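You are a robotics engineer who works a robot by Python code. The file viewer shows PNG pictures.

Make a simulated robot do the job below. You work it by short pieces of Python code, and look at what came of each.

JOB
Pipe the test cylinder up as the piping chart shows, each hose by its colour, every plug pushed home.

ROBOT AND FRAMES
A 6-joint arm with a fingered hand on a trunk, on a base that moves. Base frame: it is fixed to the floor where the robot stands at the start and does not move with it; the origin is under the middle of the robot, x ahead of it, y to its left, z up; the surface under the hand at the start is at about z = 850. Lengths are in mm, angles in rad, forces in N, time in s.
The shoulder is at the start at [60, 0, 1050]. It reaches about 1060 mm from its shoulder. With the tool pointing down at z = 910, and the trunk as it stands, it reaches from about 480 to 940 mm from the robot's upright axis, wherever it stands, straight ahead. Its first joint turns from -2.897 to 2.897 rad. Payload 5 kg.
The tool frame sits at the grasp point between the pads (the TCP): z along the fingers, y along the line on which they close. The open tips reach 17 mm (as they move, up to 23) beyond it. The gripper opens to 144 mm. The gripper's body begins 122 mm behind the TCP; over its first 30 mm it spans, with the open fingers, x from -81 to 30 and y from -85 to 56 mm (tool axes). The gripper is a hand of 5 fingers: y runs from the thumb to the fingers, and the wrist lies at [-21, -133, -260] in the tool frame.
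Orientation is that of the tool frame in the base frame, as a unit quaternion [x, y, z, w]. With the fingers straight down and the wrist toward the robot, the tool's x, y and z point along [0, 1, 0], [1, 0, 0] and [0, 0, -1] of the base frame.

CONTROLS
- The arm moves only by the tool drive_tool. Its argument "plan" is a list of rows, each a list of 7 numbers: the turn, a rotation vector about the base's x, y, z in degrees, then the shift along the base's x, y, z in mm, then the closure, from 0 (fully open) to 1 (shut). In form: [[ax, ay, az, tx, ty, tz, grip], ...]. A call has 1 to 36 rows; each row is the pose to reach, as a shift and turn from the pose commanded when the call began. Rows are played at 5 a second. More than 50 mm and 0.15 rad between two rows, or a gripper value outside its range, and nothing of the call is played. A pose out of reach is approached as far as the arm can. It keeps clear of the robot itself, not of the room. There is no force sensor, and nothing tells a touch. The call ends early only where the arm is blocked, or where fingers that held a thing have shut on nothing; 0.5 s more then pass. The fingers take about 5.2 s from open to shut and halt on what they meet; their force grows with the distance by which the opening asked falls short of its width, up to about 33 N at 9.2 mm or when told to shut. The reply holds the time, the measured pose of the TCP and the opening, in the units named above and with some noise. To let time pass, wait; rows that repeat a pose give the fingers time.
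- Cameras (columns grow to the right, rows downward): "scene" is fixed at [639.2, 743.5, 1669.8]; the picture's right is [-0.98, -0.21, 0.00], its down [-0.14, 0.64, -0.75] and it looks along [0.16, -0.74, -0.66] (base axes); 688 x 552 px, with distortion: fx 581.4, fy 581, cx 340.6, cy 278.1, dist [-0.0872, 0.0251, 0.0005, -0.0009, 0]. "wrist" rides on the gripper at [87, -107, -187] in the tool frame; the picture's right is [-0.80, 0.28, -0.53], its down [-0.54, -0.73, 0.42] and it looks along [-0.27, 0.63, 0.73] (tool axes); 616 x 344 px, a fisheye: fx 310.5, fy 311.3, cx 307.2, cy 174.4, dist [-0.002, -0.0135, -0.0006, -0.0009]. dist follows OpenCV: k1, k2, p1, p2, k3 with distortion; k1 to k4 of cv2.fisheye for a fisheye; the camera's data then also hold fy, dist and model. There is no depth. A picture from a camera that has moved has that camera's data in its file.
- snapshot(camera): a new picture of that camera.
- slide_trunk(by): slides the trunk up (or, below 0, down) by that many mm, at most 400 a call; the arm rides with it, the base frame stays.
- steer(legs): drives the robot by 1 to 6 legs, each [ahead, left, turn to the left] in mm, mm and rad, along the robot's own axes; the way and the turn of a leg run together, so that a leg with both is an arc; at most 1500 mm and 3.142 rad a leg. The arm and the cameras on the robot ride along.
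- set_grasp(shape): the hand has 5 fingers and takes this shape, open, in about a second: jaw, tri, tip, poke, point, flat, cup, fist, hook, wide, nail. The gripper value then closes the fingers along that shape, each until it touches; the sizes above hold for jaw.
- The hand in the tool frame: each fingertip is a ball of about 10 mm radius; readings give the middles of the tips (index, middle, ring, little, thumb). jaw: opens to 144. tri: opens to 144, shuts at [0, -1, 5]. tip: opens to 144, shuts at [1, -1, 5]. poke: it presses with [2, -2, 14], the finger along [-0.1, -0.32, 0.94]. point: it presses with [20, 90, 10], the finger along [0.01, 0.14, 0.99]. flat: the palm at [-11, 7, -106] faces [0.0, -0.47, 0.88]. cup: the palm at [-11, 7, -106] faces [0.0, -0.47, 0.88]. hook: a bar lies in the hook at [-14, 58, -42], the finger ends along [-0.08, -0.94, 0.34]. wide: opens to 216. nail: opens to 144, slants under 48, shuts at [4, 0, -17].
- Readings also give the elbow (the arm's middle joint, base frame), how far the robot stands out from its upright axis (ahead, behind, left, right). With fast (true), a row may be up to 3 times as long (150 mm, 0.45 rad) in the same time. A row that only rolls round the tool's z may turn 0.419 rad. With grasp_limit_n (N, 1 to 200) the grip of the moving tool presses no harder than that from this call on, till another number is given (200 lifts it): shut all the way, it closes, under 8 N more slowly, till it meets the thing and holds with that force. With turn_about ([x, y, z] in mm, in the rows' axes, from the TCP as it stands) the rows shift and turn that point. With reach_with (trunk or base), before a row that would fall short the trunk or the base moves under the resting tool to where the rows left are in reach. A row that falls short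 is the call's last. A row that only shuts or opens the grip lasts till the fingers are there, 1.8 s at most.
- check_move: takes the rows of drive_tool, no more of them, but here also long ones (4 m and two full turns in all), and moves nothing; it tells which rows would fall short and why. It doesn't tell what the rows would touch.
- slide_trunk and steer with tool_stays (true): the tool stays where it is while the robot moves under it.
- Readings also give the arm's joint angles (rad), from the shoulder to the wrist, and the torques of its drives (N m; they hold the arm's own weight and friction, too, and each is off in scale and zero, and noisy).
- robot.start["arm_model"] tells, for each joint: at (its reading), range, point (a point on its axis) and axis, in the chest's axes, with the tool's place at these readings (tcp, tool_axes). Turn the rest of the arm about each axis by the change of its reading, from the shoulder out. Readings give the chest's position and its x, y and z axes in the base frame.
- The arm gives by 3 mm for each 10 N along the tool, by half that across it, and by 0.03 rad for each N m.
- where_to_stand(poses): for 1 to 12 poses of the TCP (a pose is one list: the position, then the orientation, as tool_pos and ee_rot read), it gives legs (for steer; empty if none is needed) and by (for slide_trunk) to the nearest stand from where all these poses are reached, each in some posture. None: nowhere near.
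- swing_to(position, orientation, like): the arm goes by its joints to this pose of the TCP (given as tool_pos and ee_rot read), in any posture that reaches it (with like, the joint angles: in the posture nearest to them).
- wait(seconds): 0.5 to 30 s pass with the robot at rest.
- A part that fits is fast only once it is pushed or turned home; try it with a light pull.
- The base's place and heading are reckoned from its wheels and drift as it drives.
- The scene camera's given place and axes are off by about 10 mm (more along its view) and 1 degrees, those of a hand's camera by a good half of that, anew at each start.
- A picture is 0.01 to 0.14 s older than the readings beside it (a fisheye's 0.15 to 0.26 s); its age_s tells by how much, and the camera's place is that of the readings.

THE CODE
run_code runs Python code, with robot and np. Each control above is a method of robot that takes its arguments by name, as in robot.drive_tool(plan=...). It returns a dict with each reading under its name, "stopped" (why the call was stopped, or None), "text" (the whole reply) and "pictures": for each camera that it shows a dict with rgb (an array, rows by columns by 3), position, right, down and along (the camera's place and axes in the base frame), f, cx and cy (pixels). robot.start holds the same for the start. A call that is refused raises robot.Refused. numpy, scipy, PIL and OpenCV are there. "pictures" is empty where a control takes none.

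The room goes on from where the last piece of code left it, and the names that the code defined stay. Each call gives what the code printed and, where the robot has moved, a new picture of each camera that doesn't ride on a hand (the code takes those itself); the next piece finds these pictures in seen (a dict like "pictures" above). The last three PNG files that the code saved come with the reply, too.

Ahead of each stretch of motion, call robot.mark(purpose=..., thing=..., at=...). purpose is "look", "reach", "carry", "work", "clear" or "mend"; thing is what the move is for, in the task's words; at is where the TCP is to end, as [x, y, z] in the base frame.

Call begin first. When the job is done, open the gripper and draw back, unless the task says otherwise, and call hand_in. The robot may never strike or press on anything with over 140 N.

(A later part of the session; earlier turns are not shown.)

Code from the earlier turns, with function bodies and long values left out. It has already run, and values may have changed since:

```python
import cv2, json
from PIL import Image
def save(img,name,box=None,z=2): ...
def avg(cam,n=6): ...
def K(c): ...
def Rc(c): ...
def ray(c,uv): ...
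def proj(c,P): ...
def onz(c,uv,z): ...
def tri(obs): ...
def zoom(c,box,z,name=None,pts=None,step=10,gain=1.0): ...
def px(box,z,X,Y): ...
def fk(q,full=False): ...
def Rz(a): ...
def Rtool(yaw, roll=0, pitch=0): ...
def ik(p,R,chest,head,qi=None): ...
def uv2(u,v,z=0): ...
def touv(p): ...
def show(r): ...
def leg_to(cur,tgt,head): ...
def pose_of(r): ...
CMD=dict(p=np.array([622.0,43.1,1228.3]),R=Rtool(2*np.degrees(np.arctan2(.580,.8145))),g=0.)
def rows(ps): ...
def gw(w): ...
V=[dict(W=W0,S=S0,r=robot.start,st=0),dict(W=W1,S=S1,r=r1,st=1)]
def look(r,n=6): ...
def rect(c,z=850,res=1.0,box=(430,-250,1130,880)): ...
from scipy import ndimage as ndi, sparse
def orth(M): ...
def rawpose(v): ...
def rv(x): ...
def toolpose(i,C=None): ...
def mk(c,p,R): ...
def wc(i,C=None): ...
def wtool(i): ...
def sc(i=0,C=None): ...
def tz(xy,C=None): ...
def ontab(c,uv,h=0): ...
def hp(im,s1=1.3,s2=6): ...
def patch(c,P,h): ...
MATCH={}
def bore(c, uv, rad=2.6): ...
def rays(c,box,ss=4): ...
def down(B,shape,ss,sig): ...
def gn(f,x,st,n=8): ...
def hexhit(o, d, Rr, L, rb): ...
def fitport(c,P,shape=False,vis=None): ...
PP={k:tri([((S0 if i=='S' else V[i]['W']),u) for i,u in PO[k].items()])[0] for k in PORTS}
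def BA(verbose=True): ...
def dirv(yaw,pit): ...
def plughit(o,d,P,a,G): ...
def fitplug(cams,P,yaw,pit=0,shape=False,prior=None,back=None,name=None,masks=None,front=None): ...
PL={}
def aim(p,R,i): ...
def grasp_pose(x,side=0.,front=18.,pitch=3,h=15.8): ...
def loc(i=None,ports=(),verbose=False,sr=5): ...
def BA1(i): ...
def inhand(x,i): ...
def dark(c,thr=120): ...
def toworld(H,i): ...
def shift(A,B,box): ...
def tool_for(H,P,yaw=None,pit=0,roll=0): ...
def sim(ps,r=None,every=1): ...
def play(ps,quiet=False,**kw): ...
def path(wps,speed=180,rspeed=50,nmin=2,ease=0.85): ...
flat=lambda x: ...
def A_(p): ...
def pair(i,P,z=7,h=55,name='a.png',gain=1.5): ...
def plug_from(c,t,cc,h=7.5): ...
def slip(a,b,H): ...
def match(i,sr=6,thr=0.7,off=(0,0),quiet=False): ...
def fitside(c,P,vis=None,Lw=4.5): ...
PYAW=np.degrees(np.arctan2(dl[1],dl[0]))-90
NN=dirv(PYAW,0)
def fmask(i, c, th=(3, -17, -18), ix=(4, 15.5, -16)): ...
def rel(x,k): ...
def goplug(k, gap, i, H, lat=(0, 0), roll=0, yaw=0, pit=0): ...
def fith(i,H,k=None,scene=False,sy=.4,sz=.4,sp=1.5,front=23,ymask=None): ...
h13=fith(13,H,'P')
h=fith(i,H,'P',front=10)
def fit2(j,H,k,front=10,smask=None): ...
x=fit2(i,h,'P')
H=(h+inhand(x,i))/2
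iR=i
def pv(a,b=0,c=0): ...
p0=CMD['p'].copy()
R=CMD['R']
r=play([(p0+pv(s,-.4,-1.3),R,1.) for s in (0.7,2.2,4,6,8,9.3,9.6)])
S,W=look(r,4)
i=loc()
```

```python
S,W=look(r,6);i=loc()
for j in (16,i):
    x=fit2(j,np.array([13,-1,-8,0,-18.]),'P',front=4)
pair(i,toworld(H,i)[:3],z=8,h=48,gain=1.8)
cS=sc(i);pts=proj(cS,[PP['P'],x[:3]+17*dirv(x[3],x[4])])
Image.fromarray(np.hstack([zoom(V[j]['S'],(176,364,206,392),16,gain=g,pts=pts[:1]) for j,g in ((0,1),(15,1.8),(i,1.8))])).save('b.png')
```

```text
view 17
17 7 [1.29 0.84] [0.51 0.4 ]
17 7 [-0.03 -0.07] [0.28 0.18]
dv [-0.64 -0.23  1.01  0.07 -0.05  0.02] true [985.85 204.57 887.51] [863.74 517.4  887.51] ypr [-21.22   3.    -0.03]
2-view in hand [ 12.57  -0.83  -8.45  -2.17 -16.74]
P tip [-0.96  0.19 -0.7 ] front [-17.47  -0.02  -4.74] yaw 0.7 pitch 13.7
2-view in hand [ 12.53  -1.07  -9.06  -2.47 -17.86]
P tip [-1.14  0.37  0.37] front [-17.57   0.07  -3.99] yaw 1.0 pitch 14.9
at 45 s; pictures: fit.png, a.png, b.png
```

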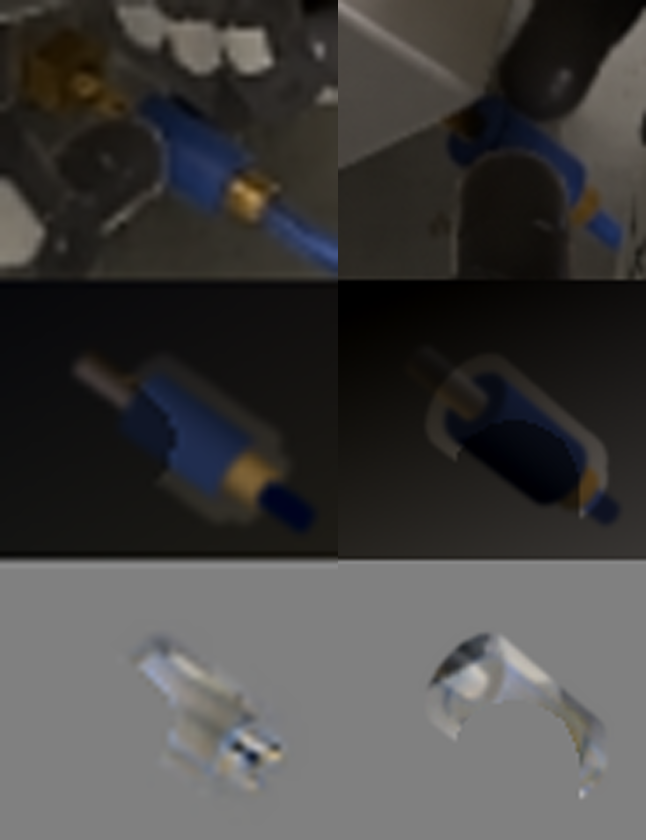

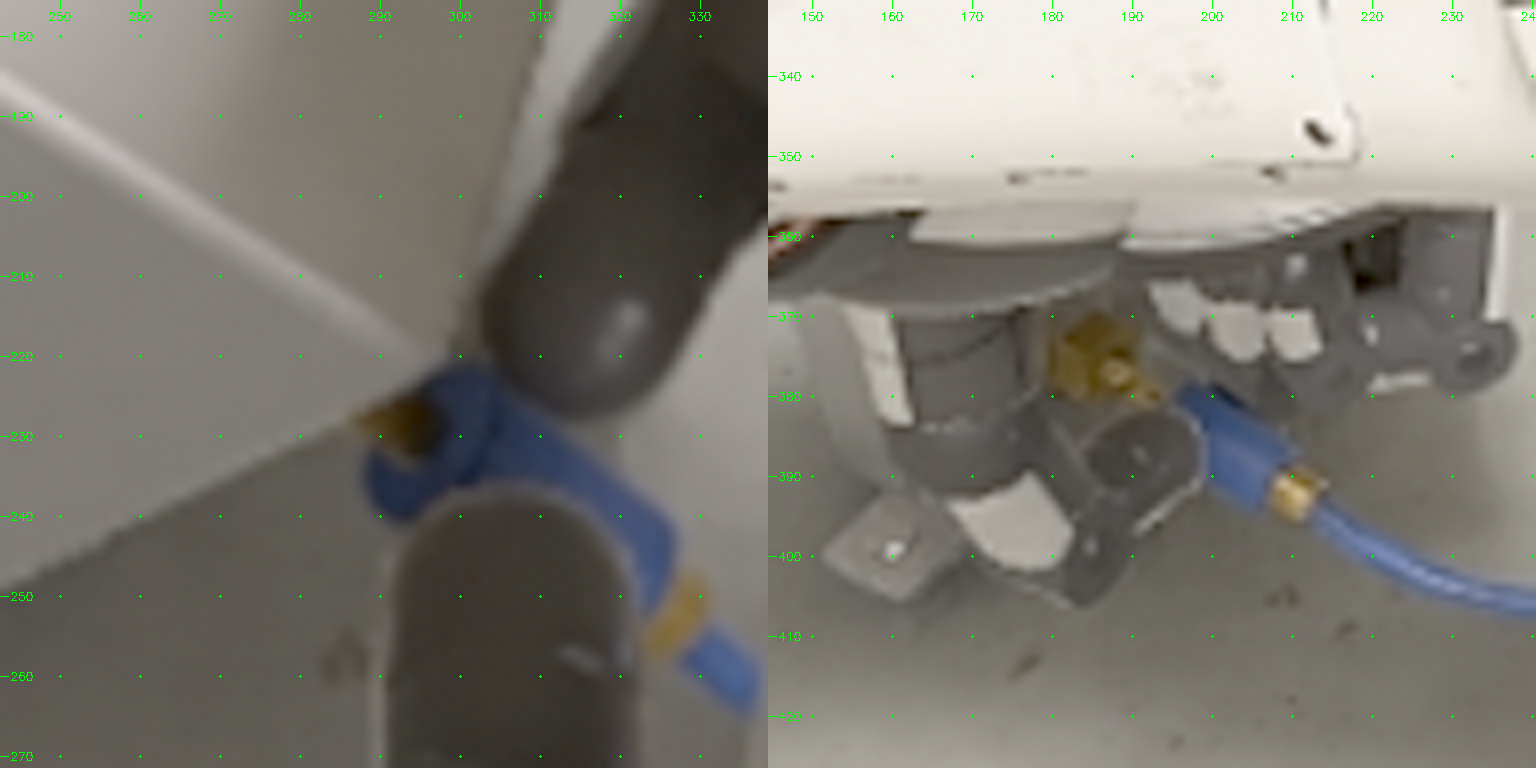

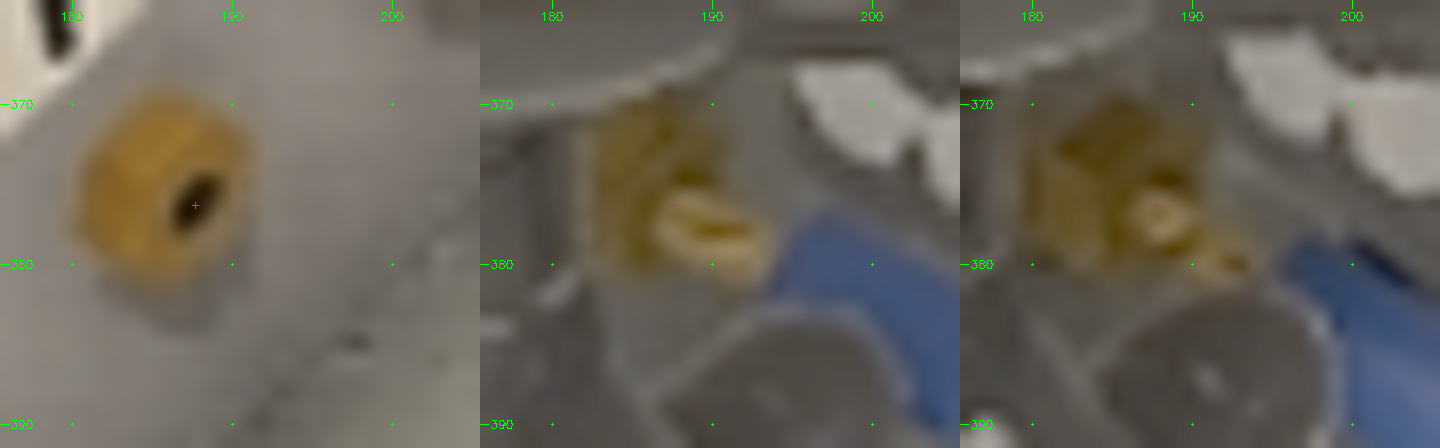

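```python
def strip(j,h,c=None,z=14,gain=1.5,s0=-48,s1=24,w=11,draw=True):
    c=c or wtool(j);a=dirv(h[3],h[4]);e=np.cross(a,c['position']-h[:3]);e/=np.linalg.norm(e)
    s,t=np.meshgrid(np.arange(s0*z,s1*z)/z,np.arange(-w*z,w*z+1)/z);uv=proj(c,h[:3]+s.reshape(-1,1)*a+t.reshape(-1,1)*e).astype(np.float32).reshape(s.shape+(2,))
    im=cv2.remap(c['rgb'],uv[...,0],uv[...,1],cv2.INTER_LANCZOS4);im=(255*(im/255.)**(1/gain)).astype(np.uint8)
    if draw:
        f=lambda s,t:(int((s-s0)*z),int((t+w)*z))
        for sa,sb,rr in [(0,18,3.2),(-28,0,8),(-36,-28,5)]:
            for q in np.arange(sa,sb+.1,2):
                for sg in(-1,1): cv2.circle(im,f(q,sg*rr),1,(0,255,0),-1)
    return im
ims=[]
for j in (4,9,10,11):
    x=plug_from(sc(j),*{4:((408.5,464),(401.5,436)),9:((397,466),(393,437)),10:((378.7,466.5),(382.3,437.7)),11:((379.3,466),(382,437.7))}[j])
    for it in range(2): x=fitplug([wc(j)],x[:3],x[3],0,prior=lambda x:[(x[2]-tz(x[:2])[0]-8)/.02,x[4]/.05],masks=[fmask(j,wc(j))])
    print(j,inhand(x,j));ims.append(strip(j,inhand(x,j)))
H11=inhand(x,11)
Image.fromarray(np.vstack(ims)).save('a.png')
Image.fromarray(np.vstack([strip(12,H11),strip(13,H11),strip(13,h13),strip(15,H)])).save('b.png')
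```

```text
4 [17.27 -2.07 11.68 -2.57  3.27]
9 [18.16 -6.61 -8.75  2.33  0.14]
10 [ 14.69  -4.71 -13.22   7.5    0.32]
11 [ 18.26  -0.15 -12.71   0.71   0.23]
at 45 s; pictures: a.png, b.png
```

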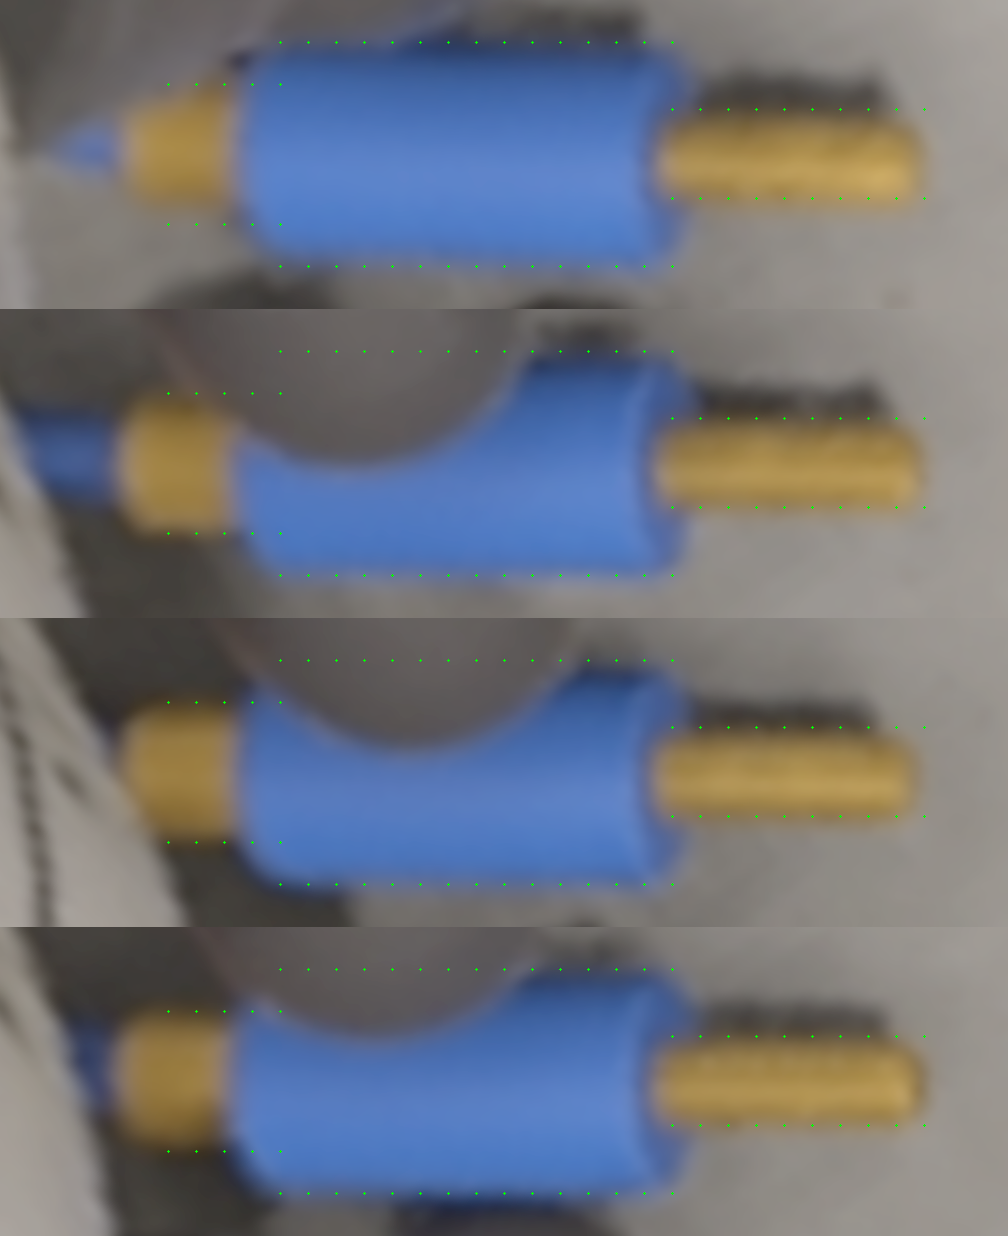

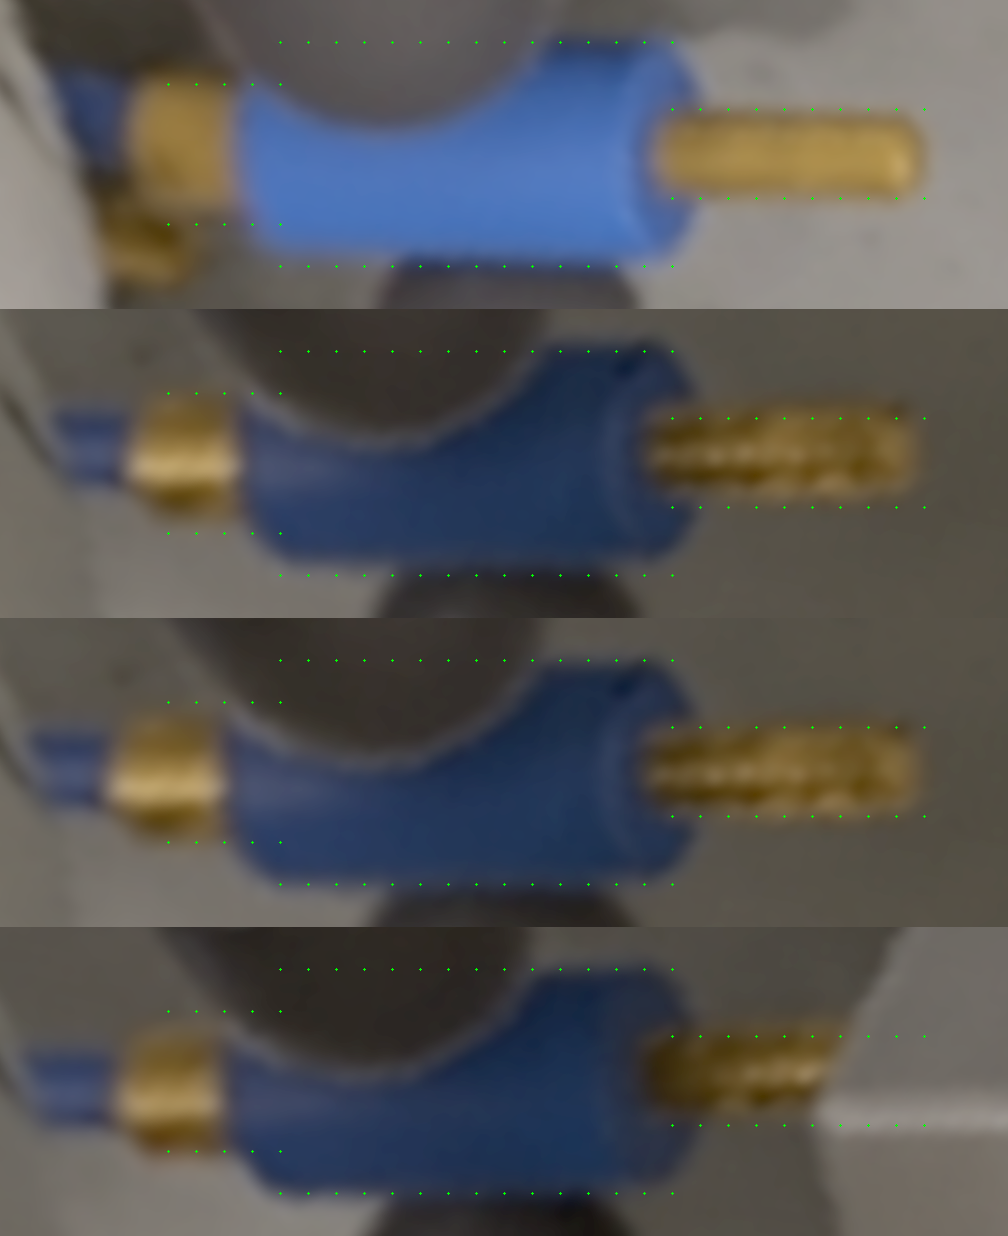

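```python
Rg=Rtool(PYAW,-1.5);c=PP['P']-NN*72;c[2]=843.3
pg,Rg_=aim(c,Rg,17)
robot.mark(purpose='mend',thing='blue hose plug',at=pg.tolist())
ps=path([(CMD['p']+pv(-16,0,-3),CMD['R'],1.,35),(pg+[0,0,10],Rg_,1.,60),(pg,Rg_,1.,25)])
r=play(ps);S,W=look(r);i=loc();pair(i,CMD['p']+[0,0,14])
```

```text
t 46.7 pos [949.7 220.3 847.2] err(uvz) [1.02 2.22 3.12] rot [-0.2   0.31  0.02] w 9.7
 tips [[5.5, 12.7, -15.8], [3.1, -17.5, -18.7]] 
 q [-0.192, 0.648, 0.0, 1.536, -1.122, 1.449, 1.703] tq [0.79, -21.56, -0.14, -13.07, -2.05, -0.14, -0.14]
view 18
18 7 [2.49 2.13] [0.47 0.49]
18 25 [-0.1   0.58] [0.29 0.46]
dv [-1.16 -1.03  2.69  0.05  0.02 -0.08] true [948.36 219.19 849.83] [823.52 518.88 849.83] ypr [-20.06   0.26  -1.57]
at 47 s; pictures: scene, a.png
```

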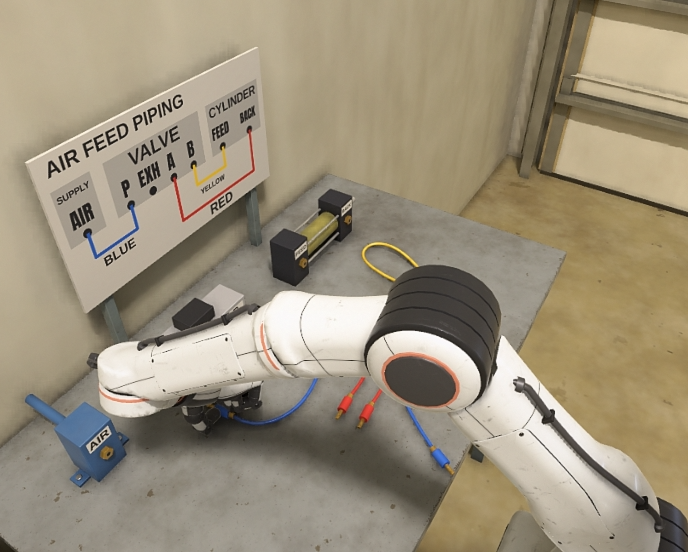

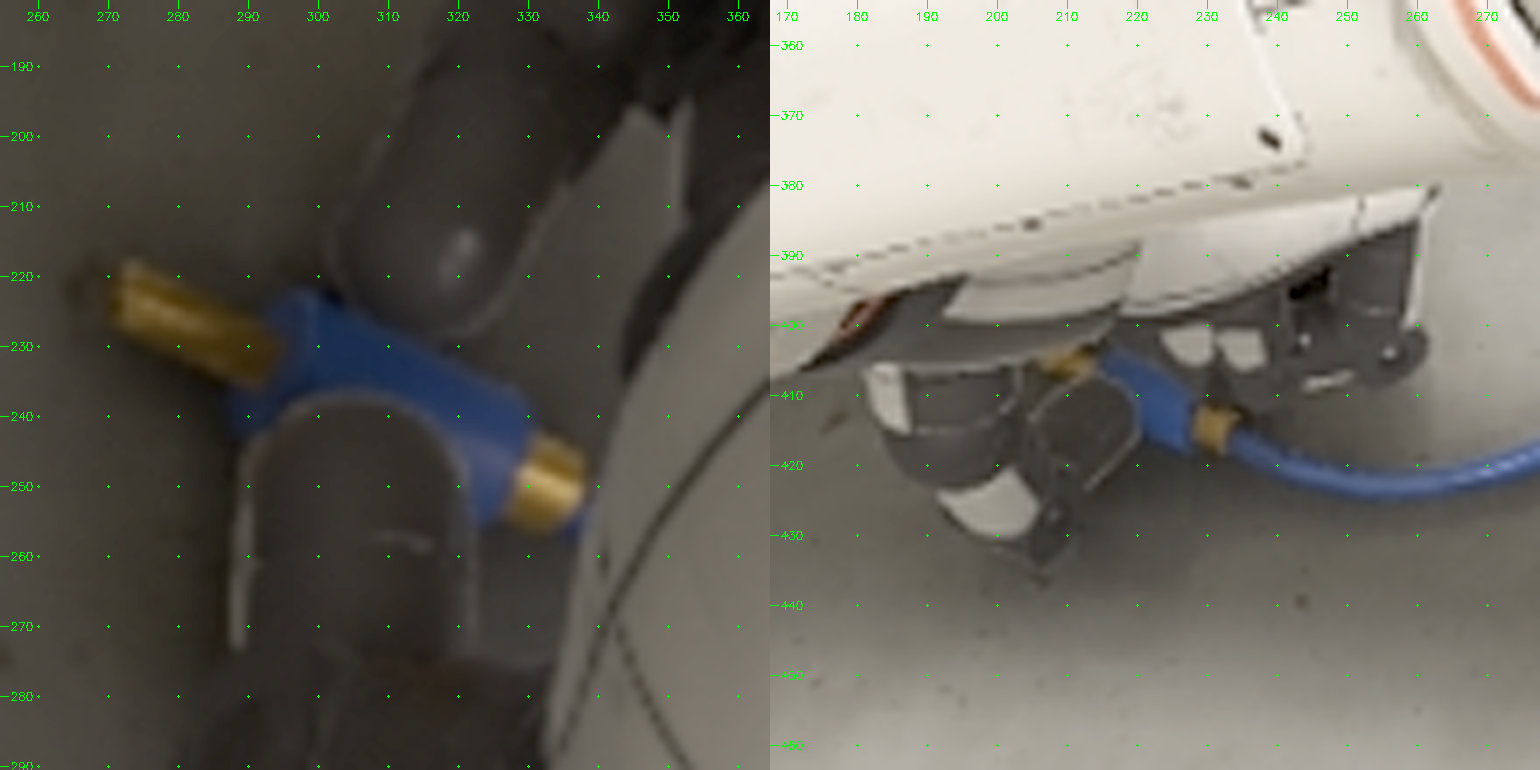

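```python
PG2=np.array([3.1,17.5,7.85,28.,4.8,8.3,.8]) # pin r,l; body r,l; collar r,l; bevel
def prof(G):
    rp,lp,rb,lb,rc,lc,b=G
    return [(lp,0),(lp,rp-b),(lp-b,rp),(0,rp),(0,rb-b),(-b,rb),(-lb+b,rb),(-lb,rb-b),(-lb,rc),(-lb-lc+b,rc),(-lb-lc,rc-b),(-lb-lc,3.),(-lb-lc-14,3.)]
def revhit(o,d,P,a,G):
    o=o-P;oa=o@a;da=d@a;op=o-oa*a;A=1-da*da;Bq=d@op;C=op@op;e=np.cross(a,op);e/=np.linalg.norm(e);de=d@e
    best=np.full(len(d),1e9);lab=np.full(len(d),-1);pr=prof(G)
    for n in range(len(pr)-1):
        (s0,r0),(s1,r1)=pr[n],pr[n+1]
        if abs(s0-s1)<1e-6:
            t=(s0-oa)/da;r2=A*t*t+2*Bq*t+C;ok=(r2>=min(r0,r1)**2)&(r2<=max(r0,r1)**2)&(t<best)&(t>0);best[ok]=t[ok];lab[ok]=n
        else:
            k=(r1-r0)/(s1-s0);m=r0+k*(oa-s0);A2=A-k*k*da*da;B2=Bq-m*k*da;disc=B2*B2-A2*(C-m*m);q=np.sqrt(np.maximum(disc,0))
            t=(-B2-q)/A2;s=oa+t*da;ok=(disc>0)&(s<=s0)&(s>=s1)&(t<best);best[ok]=t[ok];lab[ok]=n
    t=np.where(lab>=0,best,0);return lab,t*de,np.where(lab>=0,oa+t*da,0)
def down2(L,shp,ss,sig):
    B=np.stack(L,-1).astype(np.float32).reshape(shp[0]//ss,ss,shp[1]//ss,ss,-1).mean((1,3))
    return [ndi.gaussian_filter(B,(s,s,0),mode='nearest').reshape(-1,B.shape[-1]).astype(float) for s in sig]
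SG2=dict(fisheye=(.75,1.05),radial=(.4,.8))
def fitp(cams,x0,prior=None,masks=None,front=None,back=None,name=None,shape=False,its=2,ret=False):
    x=np.r_[x0[:5],PG2 if shape else []].astype(float);ss=4
    for it in range(its):
        D=[];P=x[:3].copy();a=dirv(x[3],x[4])
        for n,c in enumerate(cams):
            bk=(back[n] if back else 40);fr=(front[n] if front else 22);s=np.linalg.norm(P-c['position'])/c['f'];U=proj(c,[P+a*17,P-a*36]);h=10/s+3
            box=tuple(int(t) for t in np.r_[np.maximum(U.min(0)-h,0),np.minimum(U.max(0)+h+1,c['rgb'].shape[1::-1])]);d,shp=rays(c,box,ss)
            I=c['rgb'][box[1]:box[3],box[0]:box[2]].astype(float);mg=1.2+1.5*s;G=np.array([3.1+mg,max(fr-2.5,.01),7.9+mg,min(bk,30.5)+2.5,4.8+mg,max(bk-30.5,.01)])
            lab,_,_=plughit(c['position'],d,P+2.5*a,a,G);w=down([(lab>=0)&(lab<6)],shp,ss,.5)[:,0]
            if masks and masks[n] is not None: w=w*(masks[n][box[1]:box[3],box[0]:box[2]].ravel()==0)
            k=w>.02;Y=I.reshape(-1,3);ch=(Y.max(1)-Y.min(1))/Y.max(1);g=np.median((Y/np.linalg.norm(Y,axis=1)[:,None])[ch<.25],0);g/=np.linalg.norm(g)
            e1=np.cross(g,[0,1,0]);e1/=np.linalg.norm(e1);T=np.array([g,e1,np.cross(g,e1)]).T
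            gy,gx=np.mgrid[:I.shape[0],:I.shape[1]];sp=5;RB=np.array([np.exp(-((gx-u)**2+(gy-v)**2)/(2*(sp*.7)**2)).ravel()[k] for u in range(0,I.shape[1]+sp,sp) for v in range(0,I.shape[0]+sp,sp)]).T;RB=RB[:,(RB*w[k,None]).max(0)>.5]
            D.append((c,d,shp,I,w[k],k,T,RB,(Y@T)[k]))
        def f(x,img=False):
            out=[];a=dirv(x[3],x[4]);G=x[5:] if shape else PG2
            for c,d,shp,I,w,k,T,RB,Y in D:
                lab,t,s=revhit(c['position'],d,x[:3],a,G);pin=(lab>=0)&(lab<=2);bd=(lab>=3)&(lab<=7);cl=(lab>=8)&(lab<=10);fc=(lab==3)|(lab==7);bv=(lab==4)|(lab==6)
                L=[lab<0,pin,bd,cl,lab==11, pin*t/3,pin*(t/3)**2,pin*np.exp(-np.abs(s)/5),pin*(lab<2),bd*t/8,bd*(t/8)**2,bd*(s+14)/14,bd*(s+14)*t/112,fc,fc*t/8,bv,cl*t/5,cl*(t/5)**2,cl*(t/5)**3]
                B1,B2=[B[k] for B in down2(L,shp,ss,SG2[c['model']])];B1=np.c_[B1,B1[:,:1]*RB];rg=np.r_[[1e-3]*5,[.35]*(len(L)-5)]
                M=[]
                for B,y,r_ in [(B1,Y[:,:1],np.r_[rg,[.15]*RB.shape[1]]),(B2,Y[:,1:],rg*2.5)]:
                    Bw=B*w[:,None];co=np.linalg.solve(Bw.T@Bw+np.diag(r_**2),Bw.T@(y*w[:,None]));M.append(B@co)
                    if not img: out.append((co*r_[:,None]).ravel()*(.5 if y.shape[1]==1 else 1)/6)
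                M=np.hstack(M)
                if img:
                    A_=I.reshape(-1,3)*.3;A_[k]=M@T.T;E=np.full(A_.shape,128.);E[k]+=3*((M-Y)@T.T)*w[:,None];gm=lambda q:255*(np.clip(q,0,255)/255)**.7
                    out.append(cv2.resize(np.clip(np.vstack([gm(I),gm(A_.reshape(I.shape)),E.reshape(I.shape)]),0,255).astype(np.uint8),(int(280*I.shape[1]/I.shape[0]),840),interpolation=cv2.INTER_CUBIC))
                else:
                    e=((M-Y)*[.5,1,1]*w[:,None]).ravel()/6;out.append(e/(1+e*e)**.25)
            if img: return out
            if prior: out.append(np.array(prior(x)))
            return np.concatenate(out)
        x,r=gn(f,x,[.15,.15,.15,.5,.5]+([.1,.2,.1,.2,.15,.2,.15] if shape else []),10)
    if name: Image.fromarray(np.hstack(f(x,True))).save(name)
    return (x,f(x,True)) if ret else x
TEST={3:PL['B2'],4:np.array([632.9,242.5,858,112,0]),9:toworld(np.array([18.16,-6.61,-8.75,2.33,0.14]),9),10:toworld(np.array([14.69,-4.71,-13.22,7.5,.3]),10),11:toworld(H11,11)}
flat=lambda x:[(x[2]-tz(x[:2])[0]-7.9)/.01,x[4]/.02]
Gs=[]
for j,x in TEST.items():
    x=fitp([wc(j)],x,prior=flat,masks=[fmask(j,wc(j)) if j>8 else None],shape=True);print(j,x);Gs.append(x[5:]);TEST[j]=x[:5]
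PG2=np.median(Gs,0);print(PG2);ims=[]
for j,x in TEST.items():
    x=x.copy();x[4]=3
    x,im=fitp([wc(j)],x,prior=lambda x:[((x[:3]-14*dirv(x[3],x[4]))[2]-tz(x[:2])[0]-7.9)/.01],masks=[fmask(j,wc(j)) if j>8 else None],ret=True);print(j,x);ims+=im
Image.fromarray(np.hstack(ims[1:])).save('fit.png')
```

```text
3 [595.15 228.56 857.56 109.16   0.     3.02  17.72   7.77  27.6    4.53   9.11   0.36]
4 [634.08 241.84 857.6  110.97   0.     3.27  17.73   7.72  27.96   3.96   9.2    0.64]
9 [648.89 248.28 857.62 106.13   0.     3.24  17.64   7.89  27.69   4.8    9.36   0.52]
10 [673.64 254.03 857.65  94.91   0.     3.21  17.39   7.8   27.6    4.72   8.85   0.51]
11 [674.05 253.23 857.65  94.56   0.     3.18  17.7    7.98  27.84   4.62   9.04   0.48]
[ 3.21 17.7   7.8  27.69  4.62  9.11  0.51]
3 [595.13 228.6  857.55 109.19  -0.01]
4 [633.96 241.73 857.87 111.27   1.07]
9 [649.06 248.21 857.46 105.79  -0.68]
10 [673.47 254.13 857.92  95.56   1.09]
11 [674.2  253.08 857.55  94.48  -0.44]
at 47 s; pictures: fit.png
```

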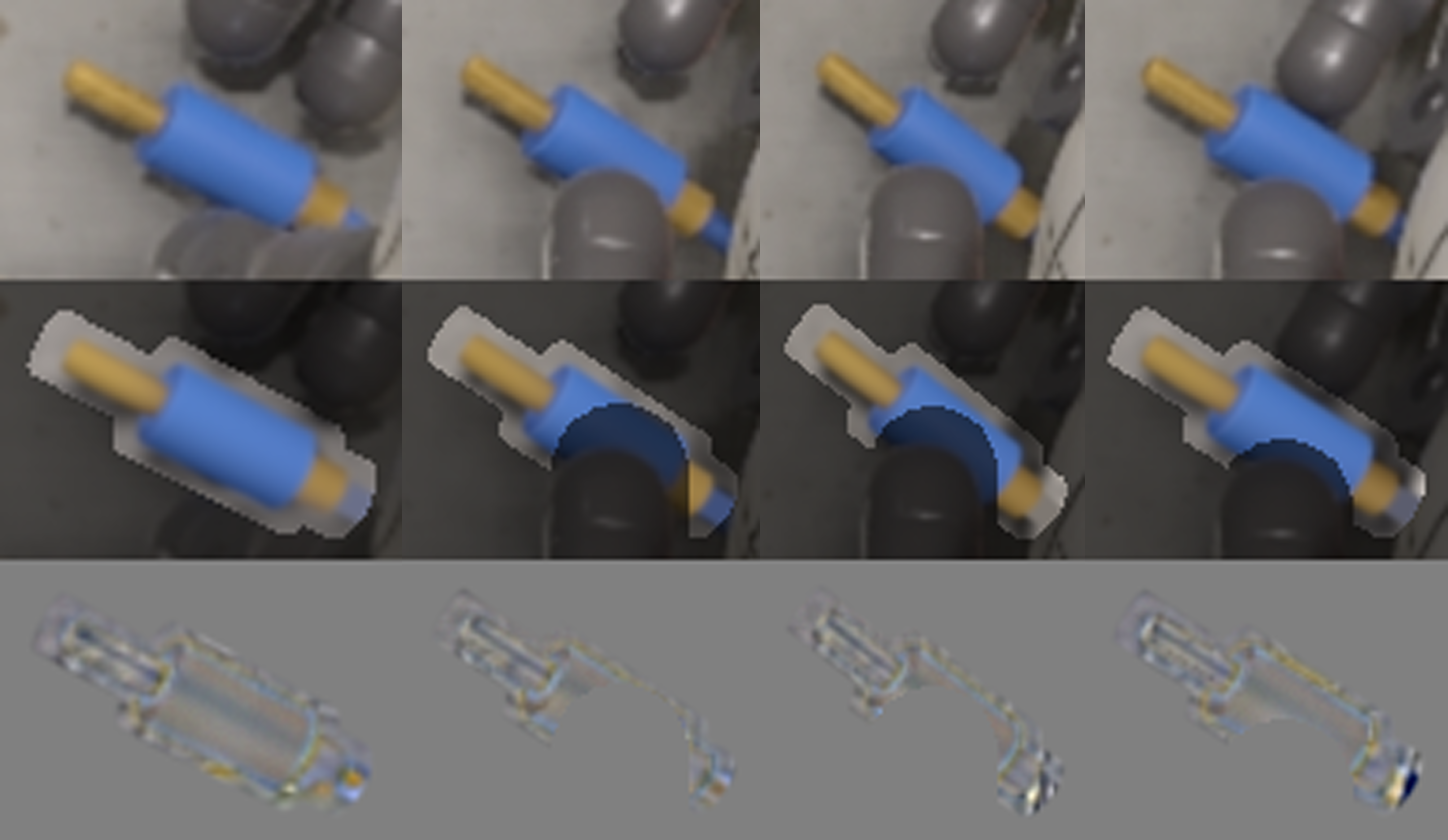

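```python
def rel(x,k):
    a=dirv(x[3],x[4]);Q=Rz(PYAW).T;print(k,'tip',Q@(x[:3]+17.7*a-PP[k]),'front',Q@(x[:3]-PP[k]),'yaw',round(x[3]-PYAW,1),'pitch',round(x[4],1))
def pinch(h): a=dirv(h[3],h[4]);return h[:3]+a*(3.5-h[0])/a[0]
def fith(i,H,k=None,zp=None,sz=.3,yp=None,sy=.3,front=22,name='fit.png'):
    zp=pinch(H)[2] if zp is None else zp;yp=pinch(H)[1] if yp is None else yp
    h=fitp([wtool(i)],H,prior=lambda x:[(pinch(x)[2]-zp)/sz*3,(pinch(x)[1]-yp)/sy*3],front=[front],masks=[fmask(i,wc(i))],name=name);print(i,'in hand',h,'pinch',pinch(h))
    if k: rel(toworld(h,i),k)
    return h
H11=inhand(TEST[11],11);print(H11,pinch(H11))
h12=fith(12,H11);h13=fith(13,H11,'P');h15=fith(15,h13,'P',front=10)
Image.fromarray(np.vstack([strip(12,h12),strip(13,h13),strip(15,h15)])).save('b.png')
h18=fith(18,np.array([15,-1,-9,-5,0.]),'P',sz=3,yp=-.3)
```

```text
[ 17.74   0.07 -12.62   1.22   0.22] [  3.5   -0.23 -12.67]
12 in hand [ 18.02  -0.43 -13.02   0.61  -2.44] pinch [  3.5   -0.59 -12.4 ]
13 in hand [ 17.94  -1.19 -13.1   -1.51  -3.16] pinch [  3.5   -0.81 -12.3 ]
P tip [-47.92   0.01  -0.56] front [-65.6   -0.85  -0.84] yaw 2.8 pitch 0.9
15 in hand [ 18.19  -1.79 -13.24  -2.91  -4.22] pinch [  3.5   -1.05 -12.16]
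P tip [-2.15  2.05  2.53] front [-19.84   1.61   2.16] yaw 1.4 pitch 1.2
18 in hand [11.66 -1.18 -4.4  -5.52  1.65] pinch [ 3.5  -0.39 -4.64]
P tip [-41.51   3.24 -46.38] front [-59.12   1.62 -45.74] yaw 5.2 pitch -2.1
at 47 s; pictures: b.png, fit.png
```

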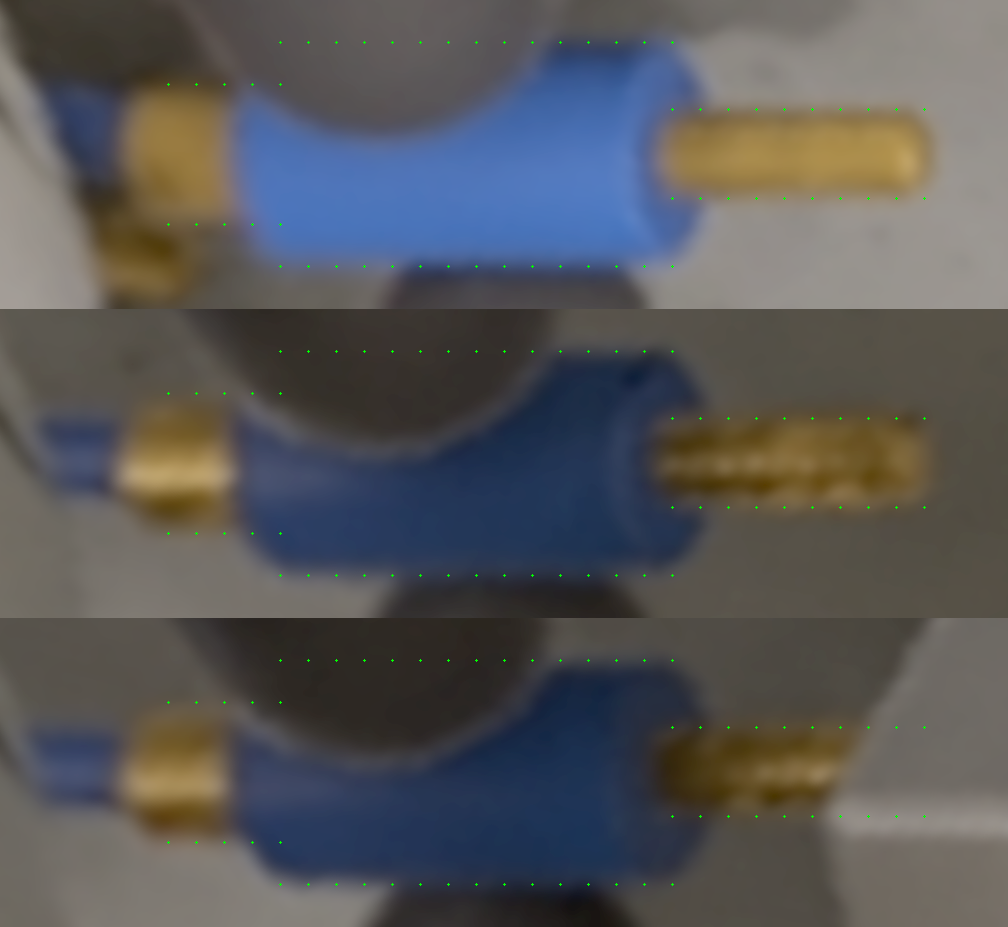

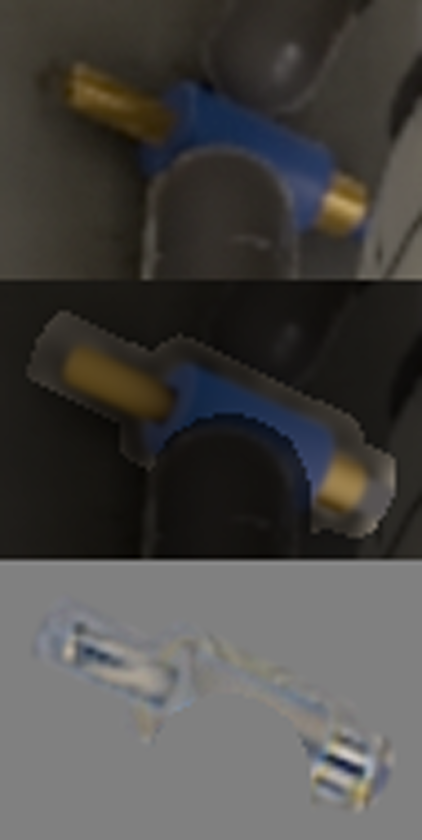

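```python
p0=CMD['p'].copy();R=CMD['R']
robot.mark(purpose='mend',thing='blue hose plug',at=(p0+pv(-8,0,0)).tolist())
r=play([(p0,R,gw(22)),(p0+pv(-3,0,.8),R,gw(22)),(p0+pv(-7,0,.5),R,gw(22)),(p0+pv(-8,0,-.6),R,gw(22)),(p0+pv(-8.1,0,-.8),R,gw(22))]);S,W=look(r);i=loc();pair(i,CMD['p']+[0,0,14])
x=toworld(h18,18);x[2]=857.9;x[4]=0
x=fitp([wc(i)],x,prior=flat,masks=[fmask(i,wc(i),th=(3,-21,-18))],name='fit.png',its=3);print(x,inhand(x,i))
```

```text
t 49.0 pos [941.4 221.  843.4] err(uvz) [1.05 0.06 0.12] rot [-0.13  0.06 -0.2 ] w 21.3
 tips [[3.6, 19.9, -16.8], [2.9, -20.0, -18.0]] 
 q [-0.19, 0.627, 0.0, 1.58, -1.115, 1.421, 1.731] tq [0.1, -24.47, -0.07, -14.91, -1.96, 0.32, -0.24]
view 19
19 24 [1.46 1.76] [0.53 0.7 ]
19 28 [0.02 0.  ] [0.37 0.35]
dv [-0.64 -0.04  0.83  0.    0.11 -0.01] true [940.72 220.98 844.32] [815.72 518.06 844.32] ypr [-20.09   0.11  -1.41]
[962.51 223.82 858.01  15.57   0.  ] [ 19.46  -9.81 -13.97 -35.64  -0.92]
at 49 s; pictures: scene, a.png, fit.png
```

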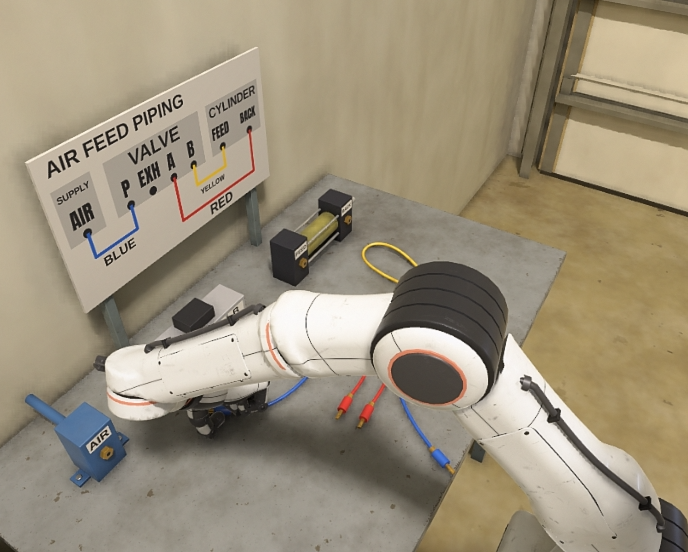

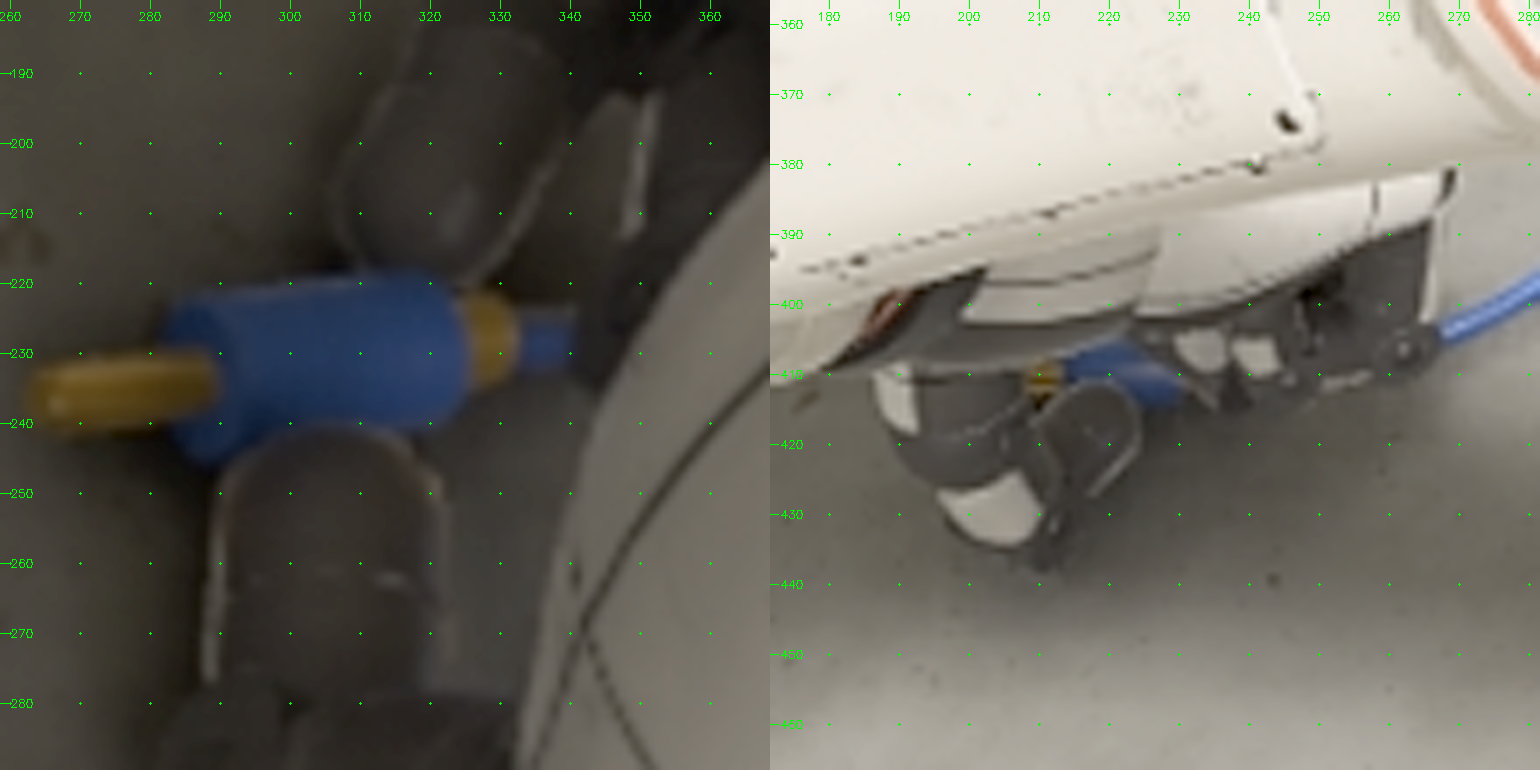

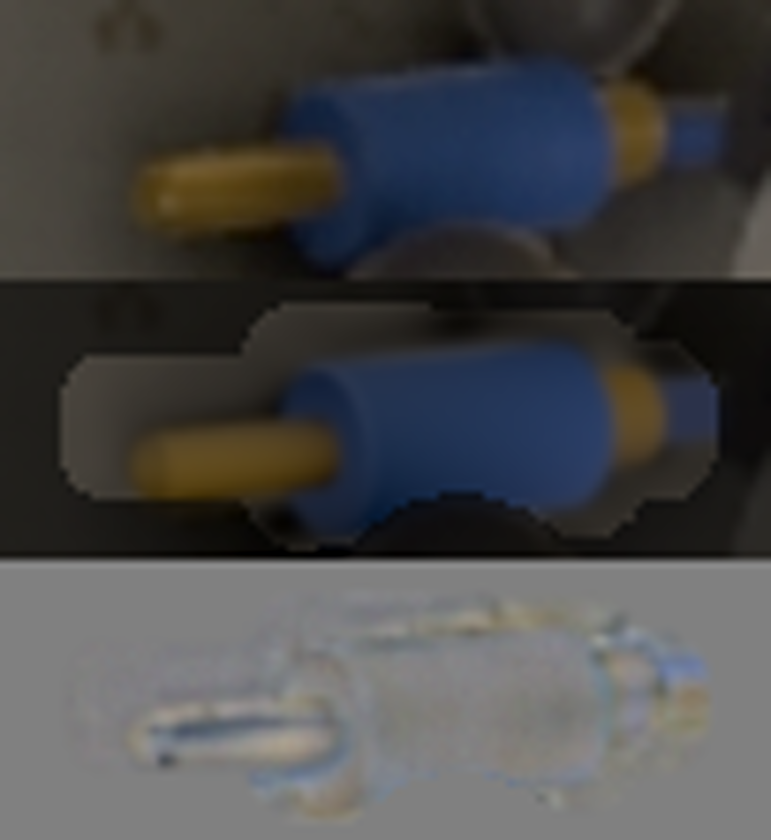

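```python
def about(c,Q,shift=(0,0,0)): return c+Q@(CMD['p']-c)+shift,Q@CMD['R']
cpin=CMD['p']+CMD['R']@[4.5,0,-14]
p,R=about(cpin,Rz(39));p=p+R@[1.0,0,0]
robot.mark(purpose='mend',thing='blue hose plug',at=p.tolist())
r=play(path([(p,R,gw(22))],rspeed=35,ease=1));S,W=look(r);i=loc();pair(i,CMD['p']+[0,0,14])
x=fitp([wc(i)],x,prior=flat,masks=[fmask(i,wc(i),th=(3,-21,-18))],name='fit.png',its=3);print(x,inhand(x,i))
```

```text
t 50.7 pos [943.  220.6 844.6] err(uvz) [0.75 2.37 1.32] rot [-0.3   0.19 -0.06] w 21.0
 tips [[4.4, 20.7, -16.1], [3.5, -22.0, -17.8]] 
 q [-0.14, 0.426, 0.0, 1.906, -1.206, 0.819, 1.583] tq [-0.42, -20.91, -0.19, -13.99, -1.47, -0.2, -0.22]
view 20
20 20 [-1.18  2.58] [0.66 0.63]
20 25 [0.06 0.09] [0.24 0.24]
dv [-0.87 -1.45 -0.35 -0.09  0.15 -1.35] true [942.16 219.08 844.12] [817.7  516.74 844.12] ypr [17.65  0.42 -1.52]
[965.17 226.39 858.01  18.28   0.01] [ 24.04   0.38 -14.06  -0.61  -0.44]
at 51 s; pictures: scene, a.png, fit.png
```

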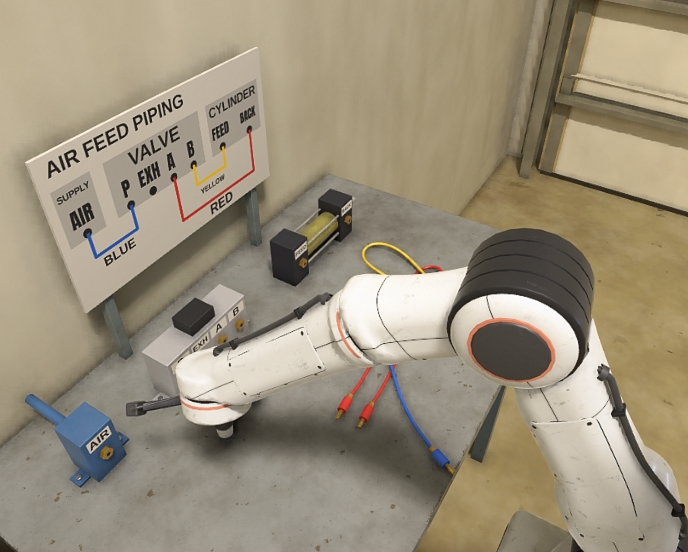

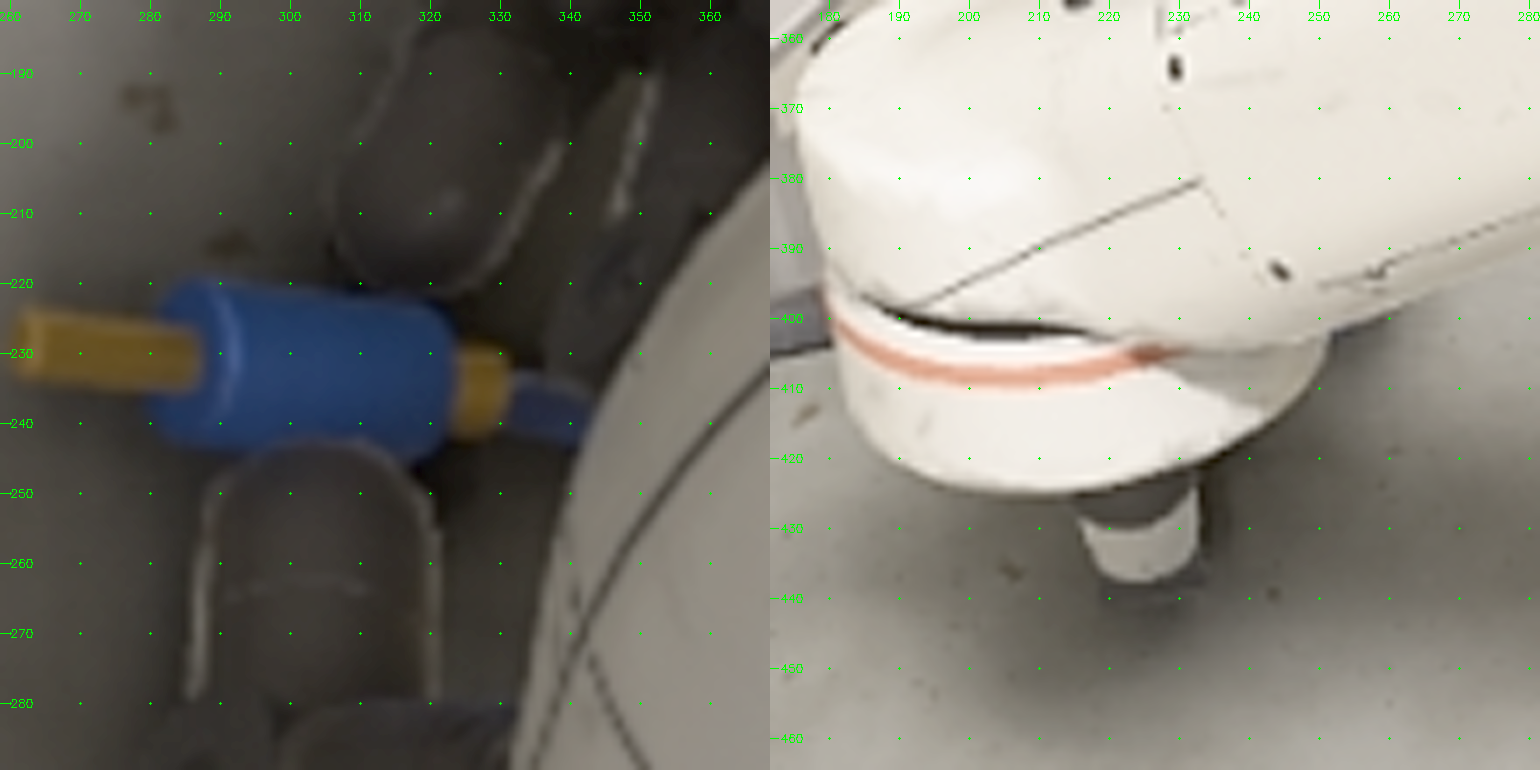

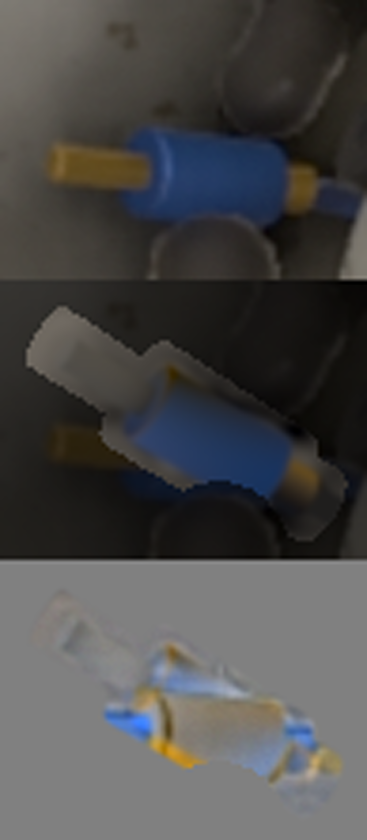

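```python
x=plug_from(wc(i),(262,229.5),(327,235.5),8)
x=fitp([wc(i)],x,prior=flat,masks=[fmask(i,wc(i),th=(3,-21,-18))],its=2);print(x,inhand(x,i))
def nail_pose(x,front=21.,dz=-6.6,side=0,dyaw=0):
    Rp=Rtool(x[3]);c=x[:3]-(front-3.5)*Rp[:,0];Rp=Rtool(x[3]+dyaw);c=c-3.5*Rp[:,0]+(side-.2)*Rp[:,1];c[2]=tz(c)[0]+dz;return c,Rtool(x[3]+dyaw,-1.5)
p,R=nail_pose(x,dyaw=1);OFF=np.array([.3,.6,.6]);p=p-OFF
robot.mark(purpose='mend',thing='blue hose plug',at=p.tolist())
r=play(path([(p,R,gw(22))],rspeed=30,ease=1));S,W=look(r);i=loc();pair(i,CMD['p']+[0,0,14])
def find_plug(c,u0,col,rad=45):
    # body blob and the brass blobs on either side of it
    im=c['rgb'].astype(float);hs=cv2.cvtColor(c['rgb'],cv2.COLOR_RGB2HSV).astype(int);Y,X=np.mgrid[:im.shape[0],:im.shape[1]];near=np.hypot(X-u0[0],Y-u0[1])<rad
    m=(hs[...,1]>110)&(hs[...,0]>14)&(hs[...,0]<28)&near;l,n=ndi.label(m);out=[(int((l==k).sum()),np.array(ndi.center_of_mass(l==k))[::-1].round(1)) for k in range(1,n+1) if (l==k).sum()>8];return sorted(out,key=lambda t:-t[0])
bl=find_plug(W,(300,228),'b');print(bl)
def plug_from2(c,pinmid,col):
    t=ontab(c,pinmid,8);c_=ontab(c,col,8);d=t-c_;d/=np.linalg.norm(d);return np.r_[t-8.8*d,np.degrees(np.arctan2(d[1],d[0])),0]
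x=plug_from2(wc(i),bl[0][1],bl[1][1])
x=fitp([wc(i)],x,prior=flat,masks=[fmask(i,wc(i),th=(3,-21,-18))],its=2);print(x,inhand(x,i))
```

```text
[960.08 235.18 858.    43.11   0.01] [ 21.85  -9.53 -14.3  -25.44  -1.04]
t 52.3 pos [944.7 220.6 844.3] err(uvz) [0.24 0.37 1.41] rot [-0.17  0.17 -0.06] w 22.4
 tips [[3.5, 21.7, -16.4], [3.0, -23.3, -17.4]] 
 q [-0.044, 0.349, 0.0, 2.025, -1.213, 0.408, 1.393] tq [-0.59, -18.16, -0.3, -13.53, -0.7, -0.68, -0.31]
view 21
21 49 [-0.24 -0.21] [0.3  0.25]
21 51 [-0.02 -0.01] [0.22 0.2 ]
dv [-0.18  0.48  0.3   0.15  0.1  -0.14] true [944.61 221.19 844.67] [819.33 519.54 844.67] ypr [43.91  0.25 -1.4 ]
[(245, array([279.5, 212.6])), (133, array([329.1, 244. ]))]
[959.99 234.96 858.    41.87   0.01] [ 20.57   1.07 -13.4    2.04  -0.21]
at 52 s; pictures: scene, a.png
```

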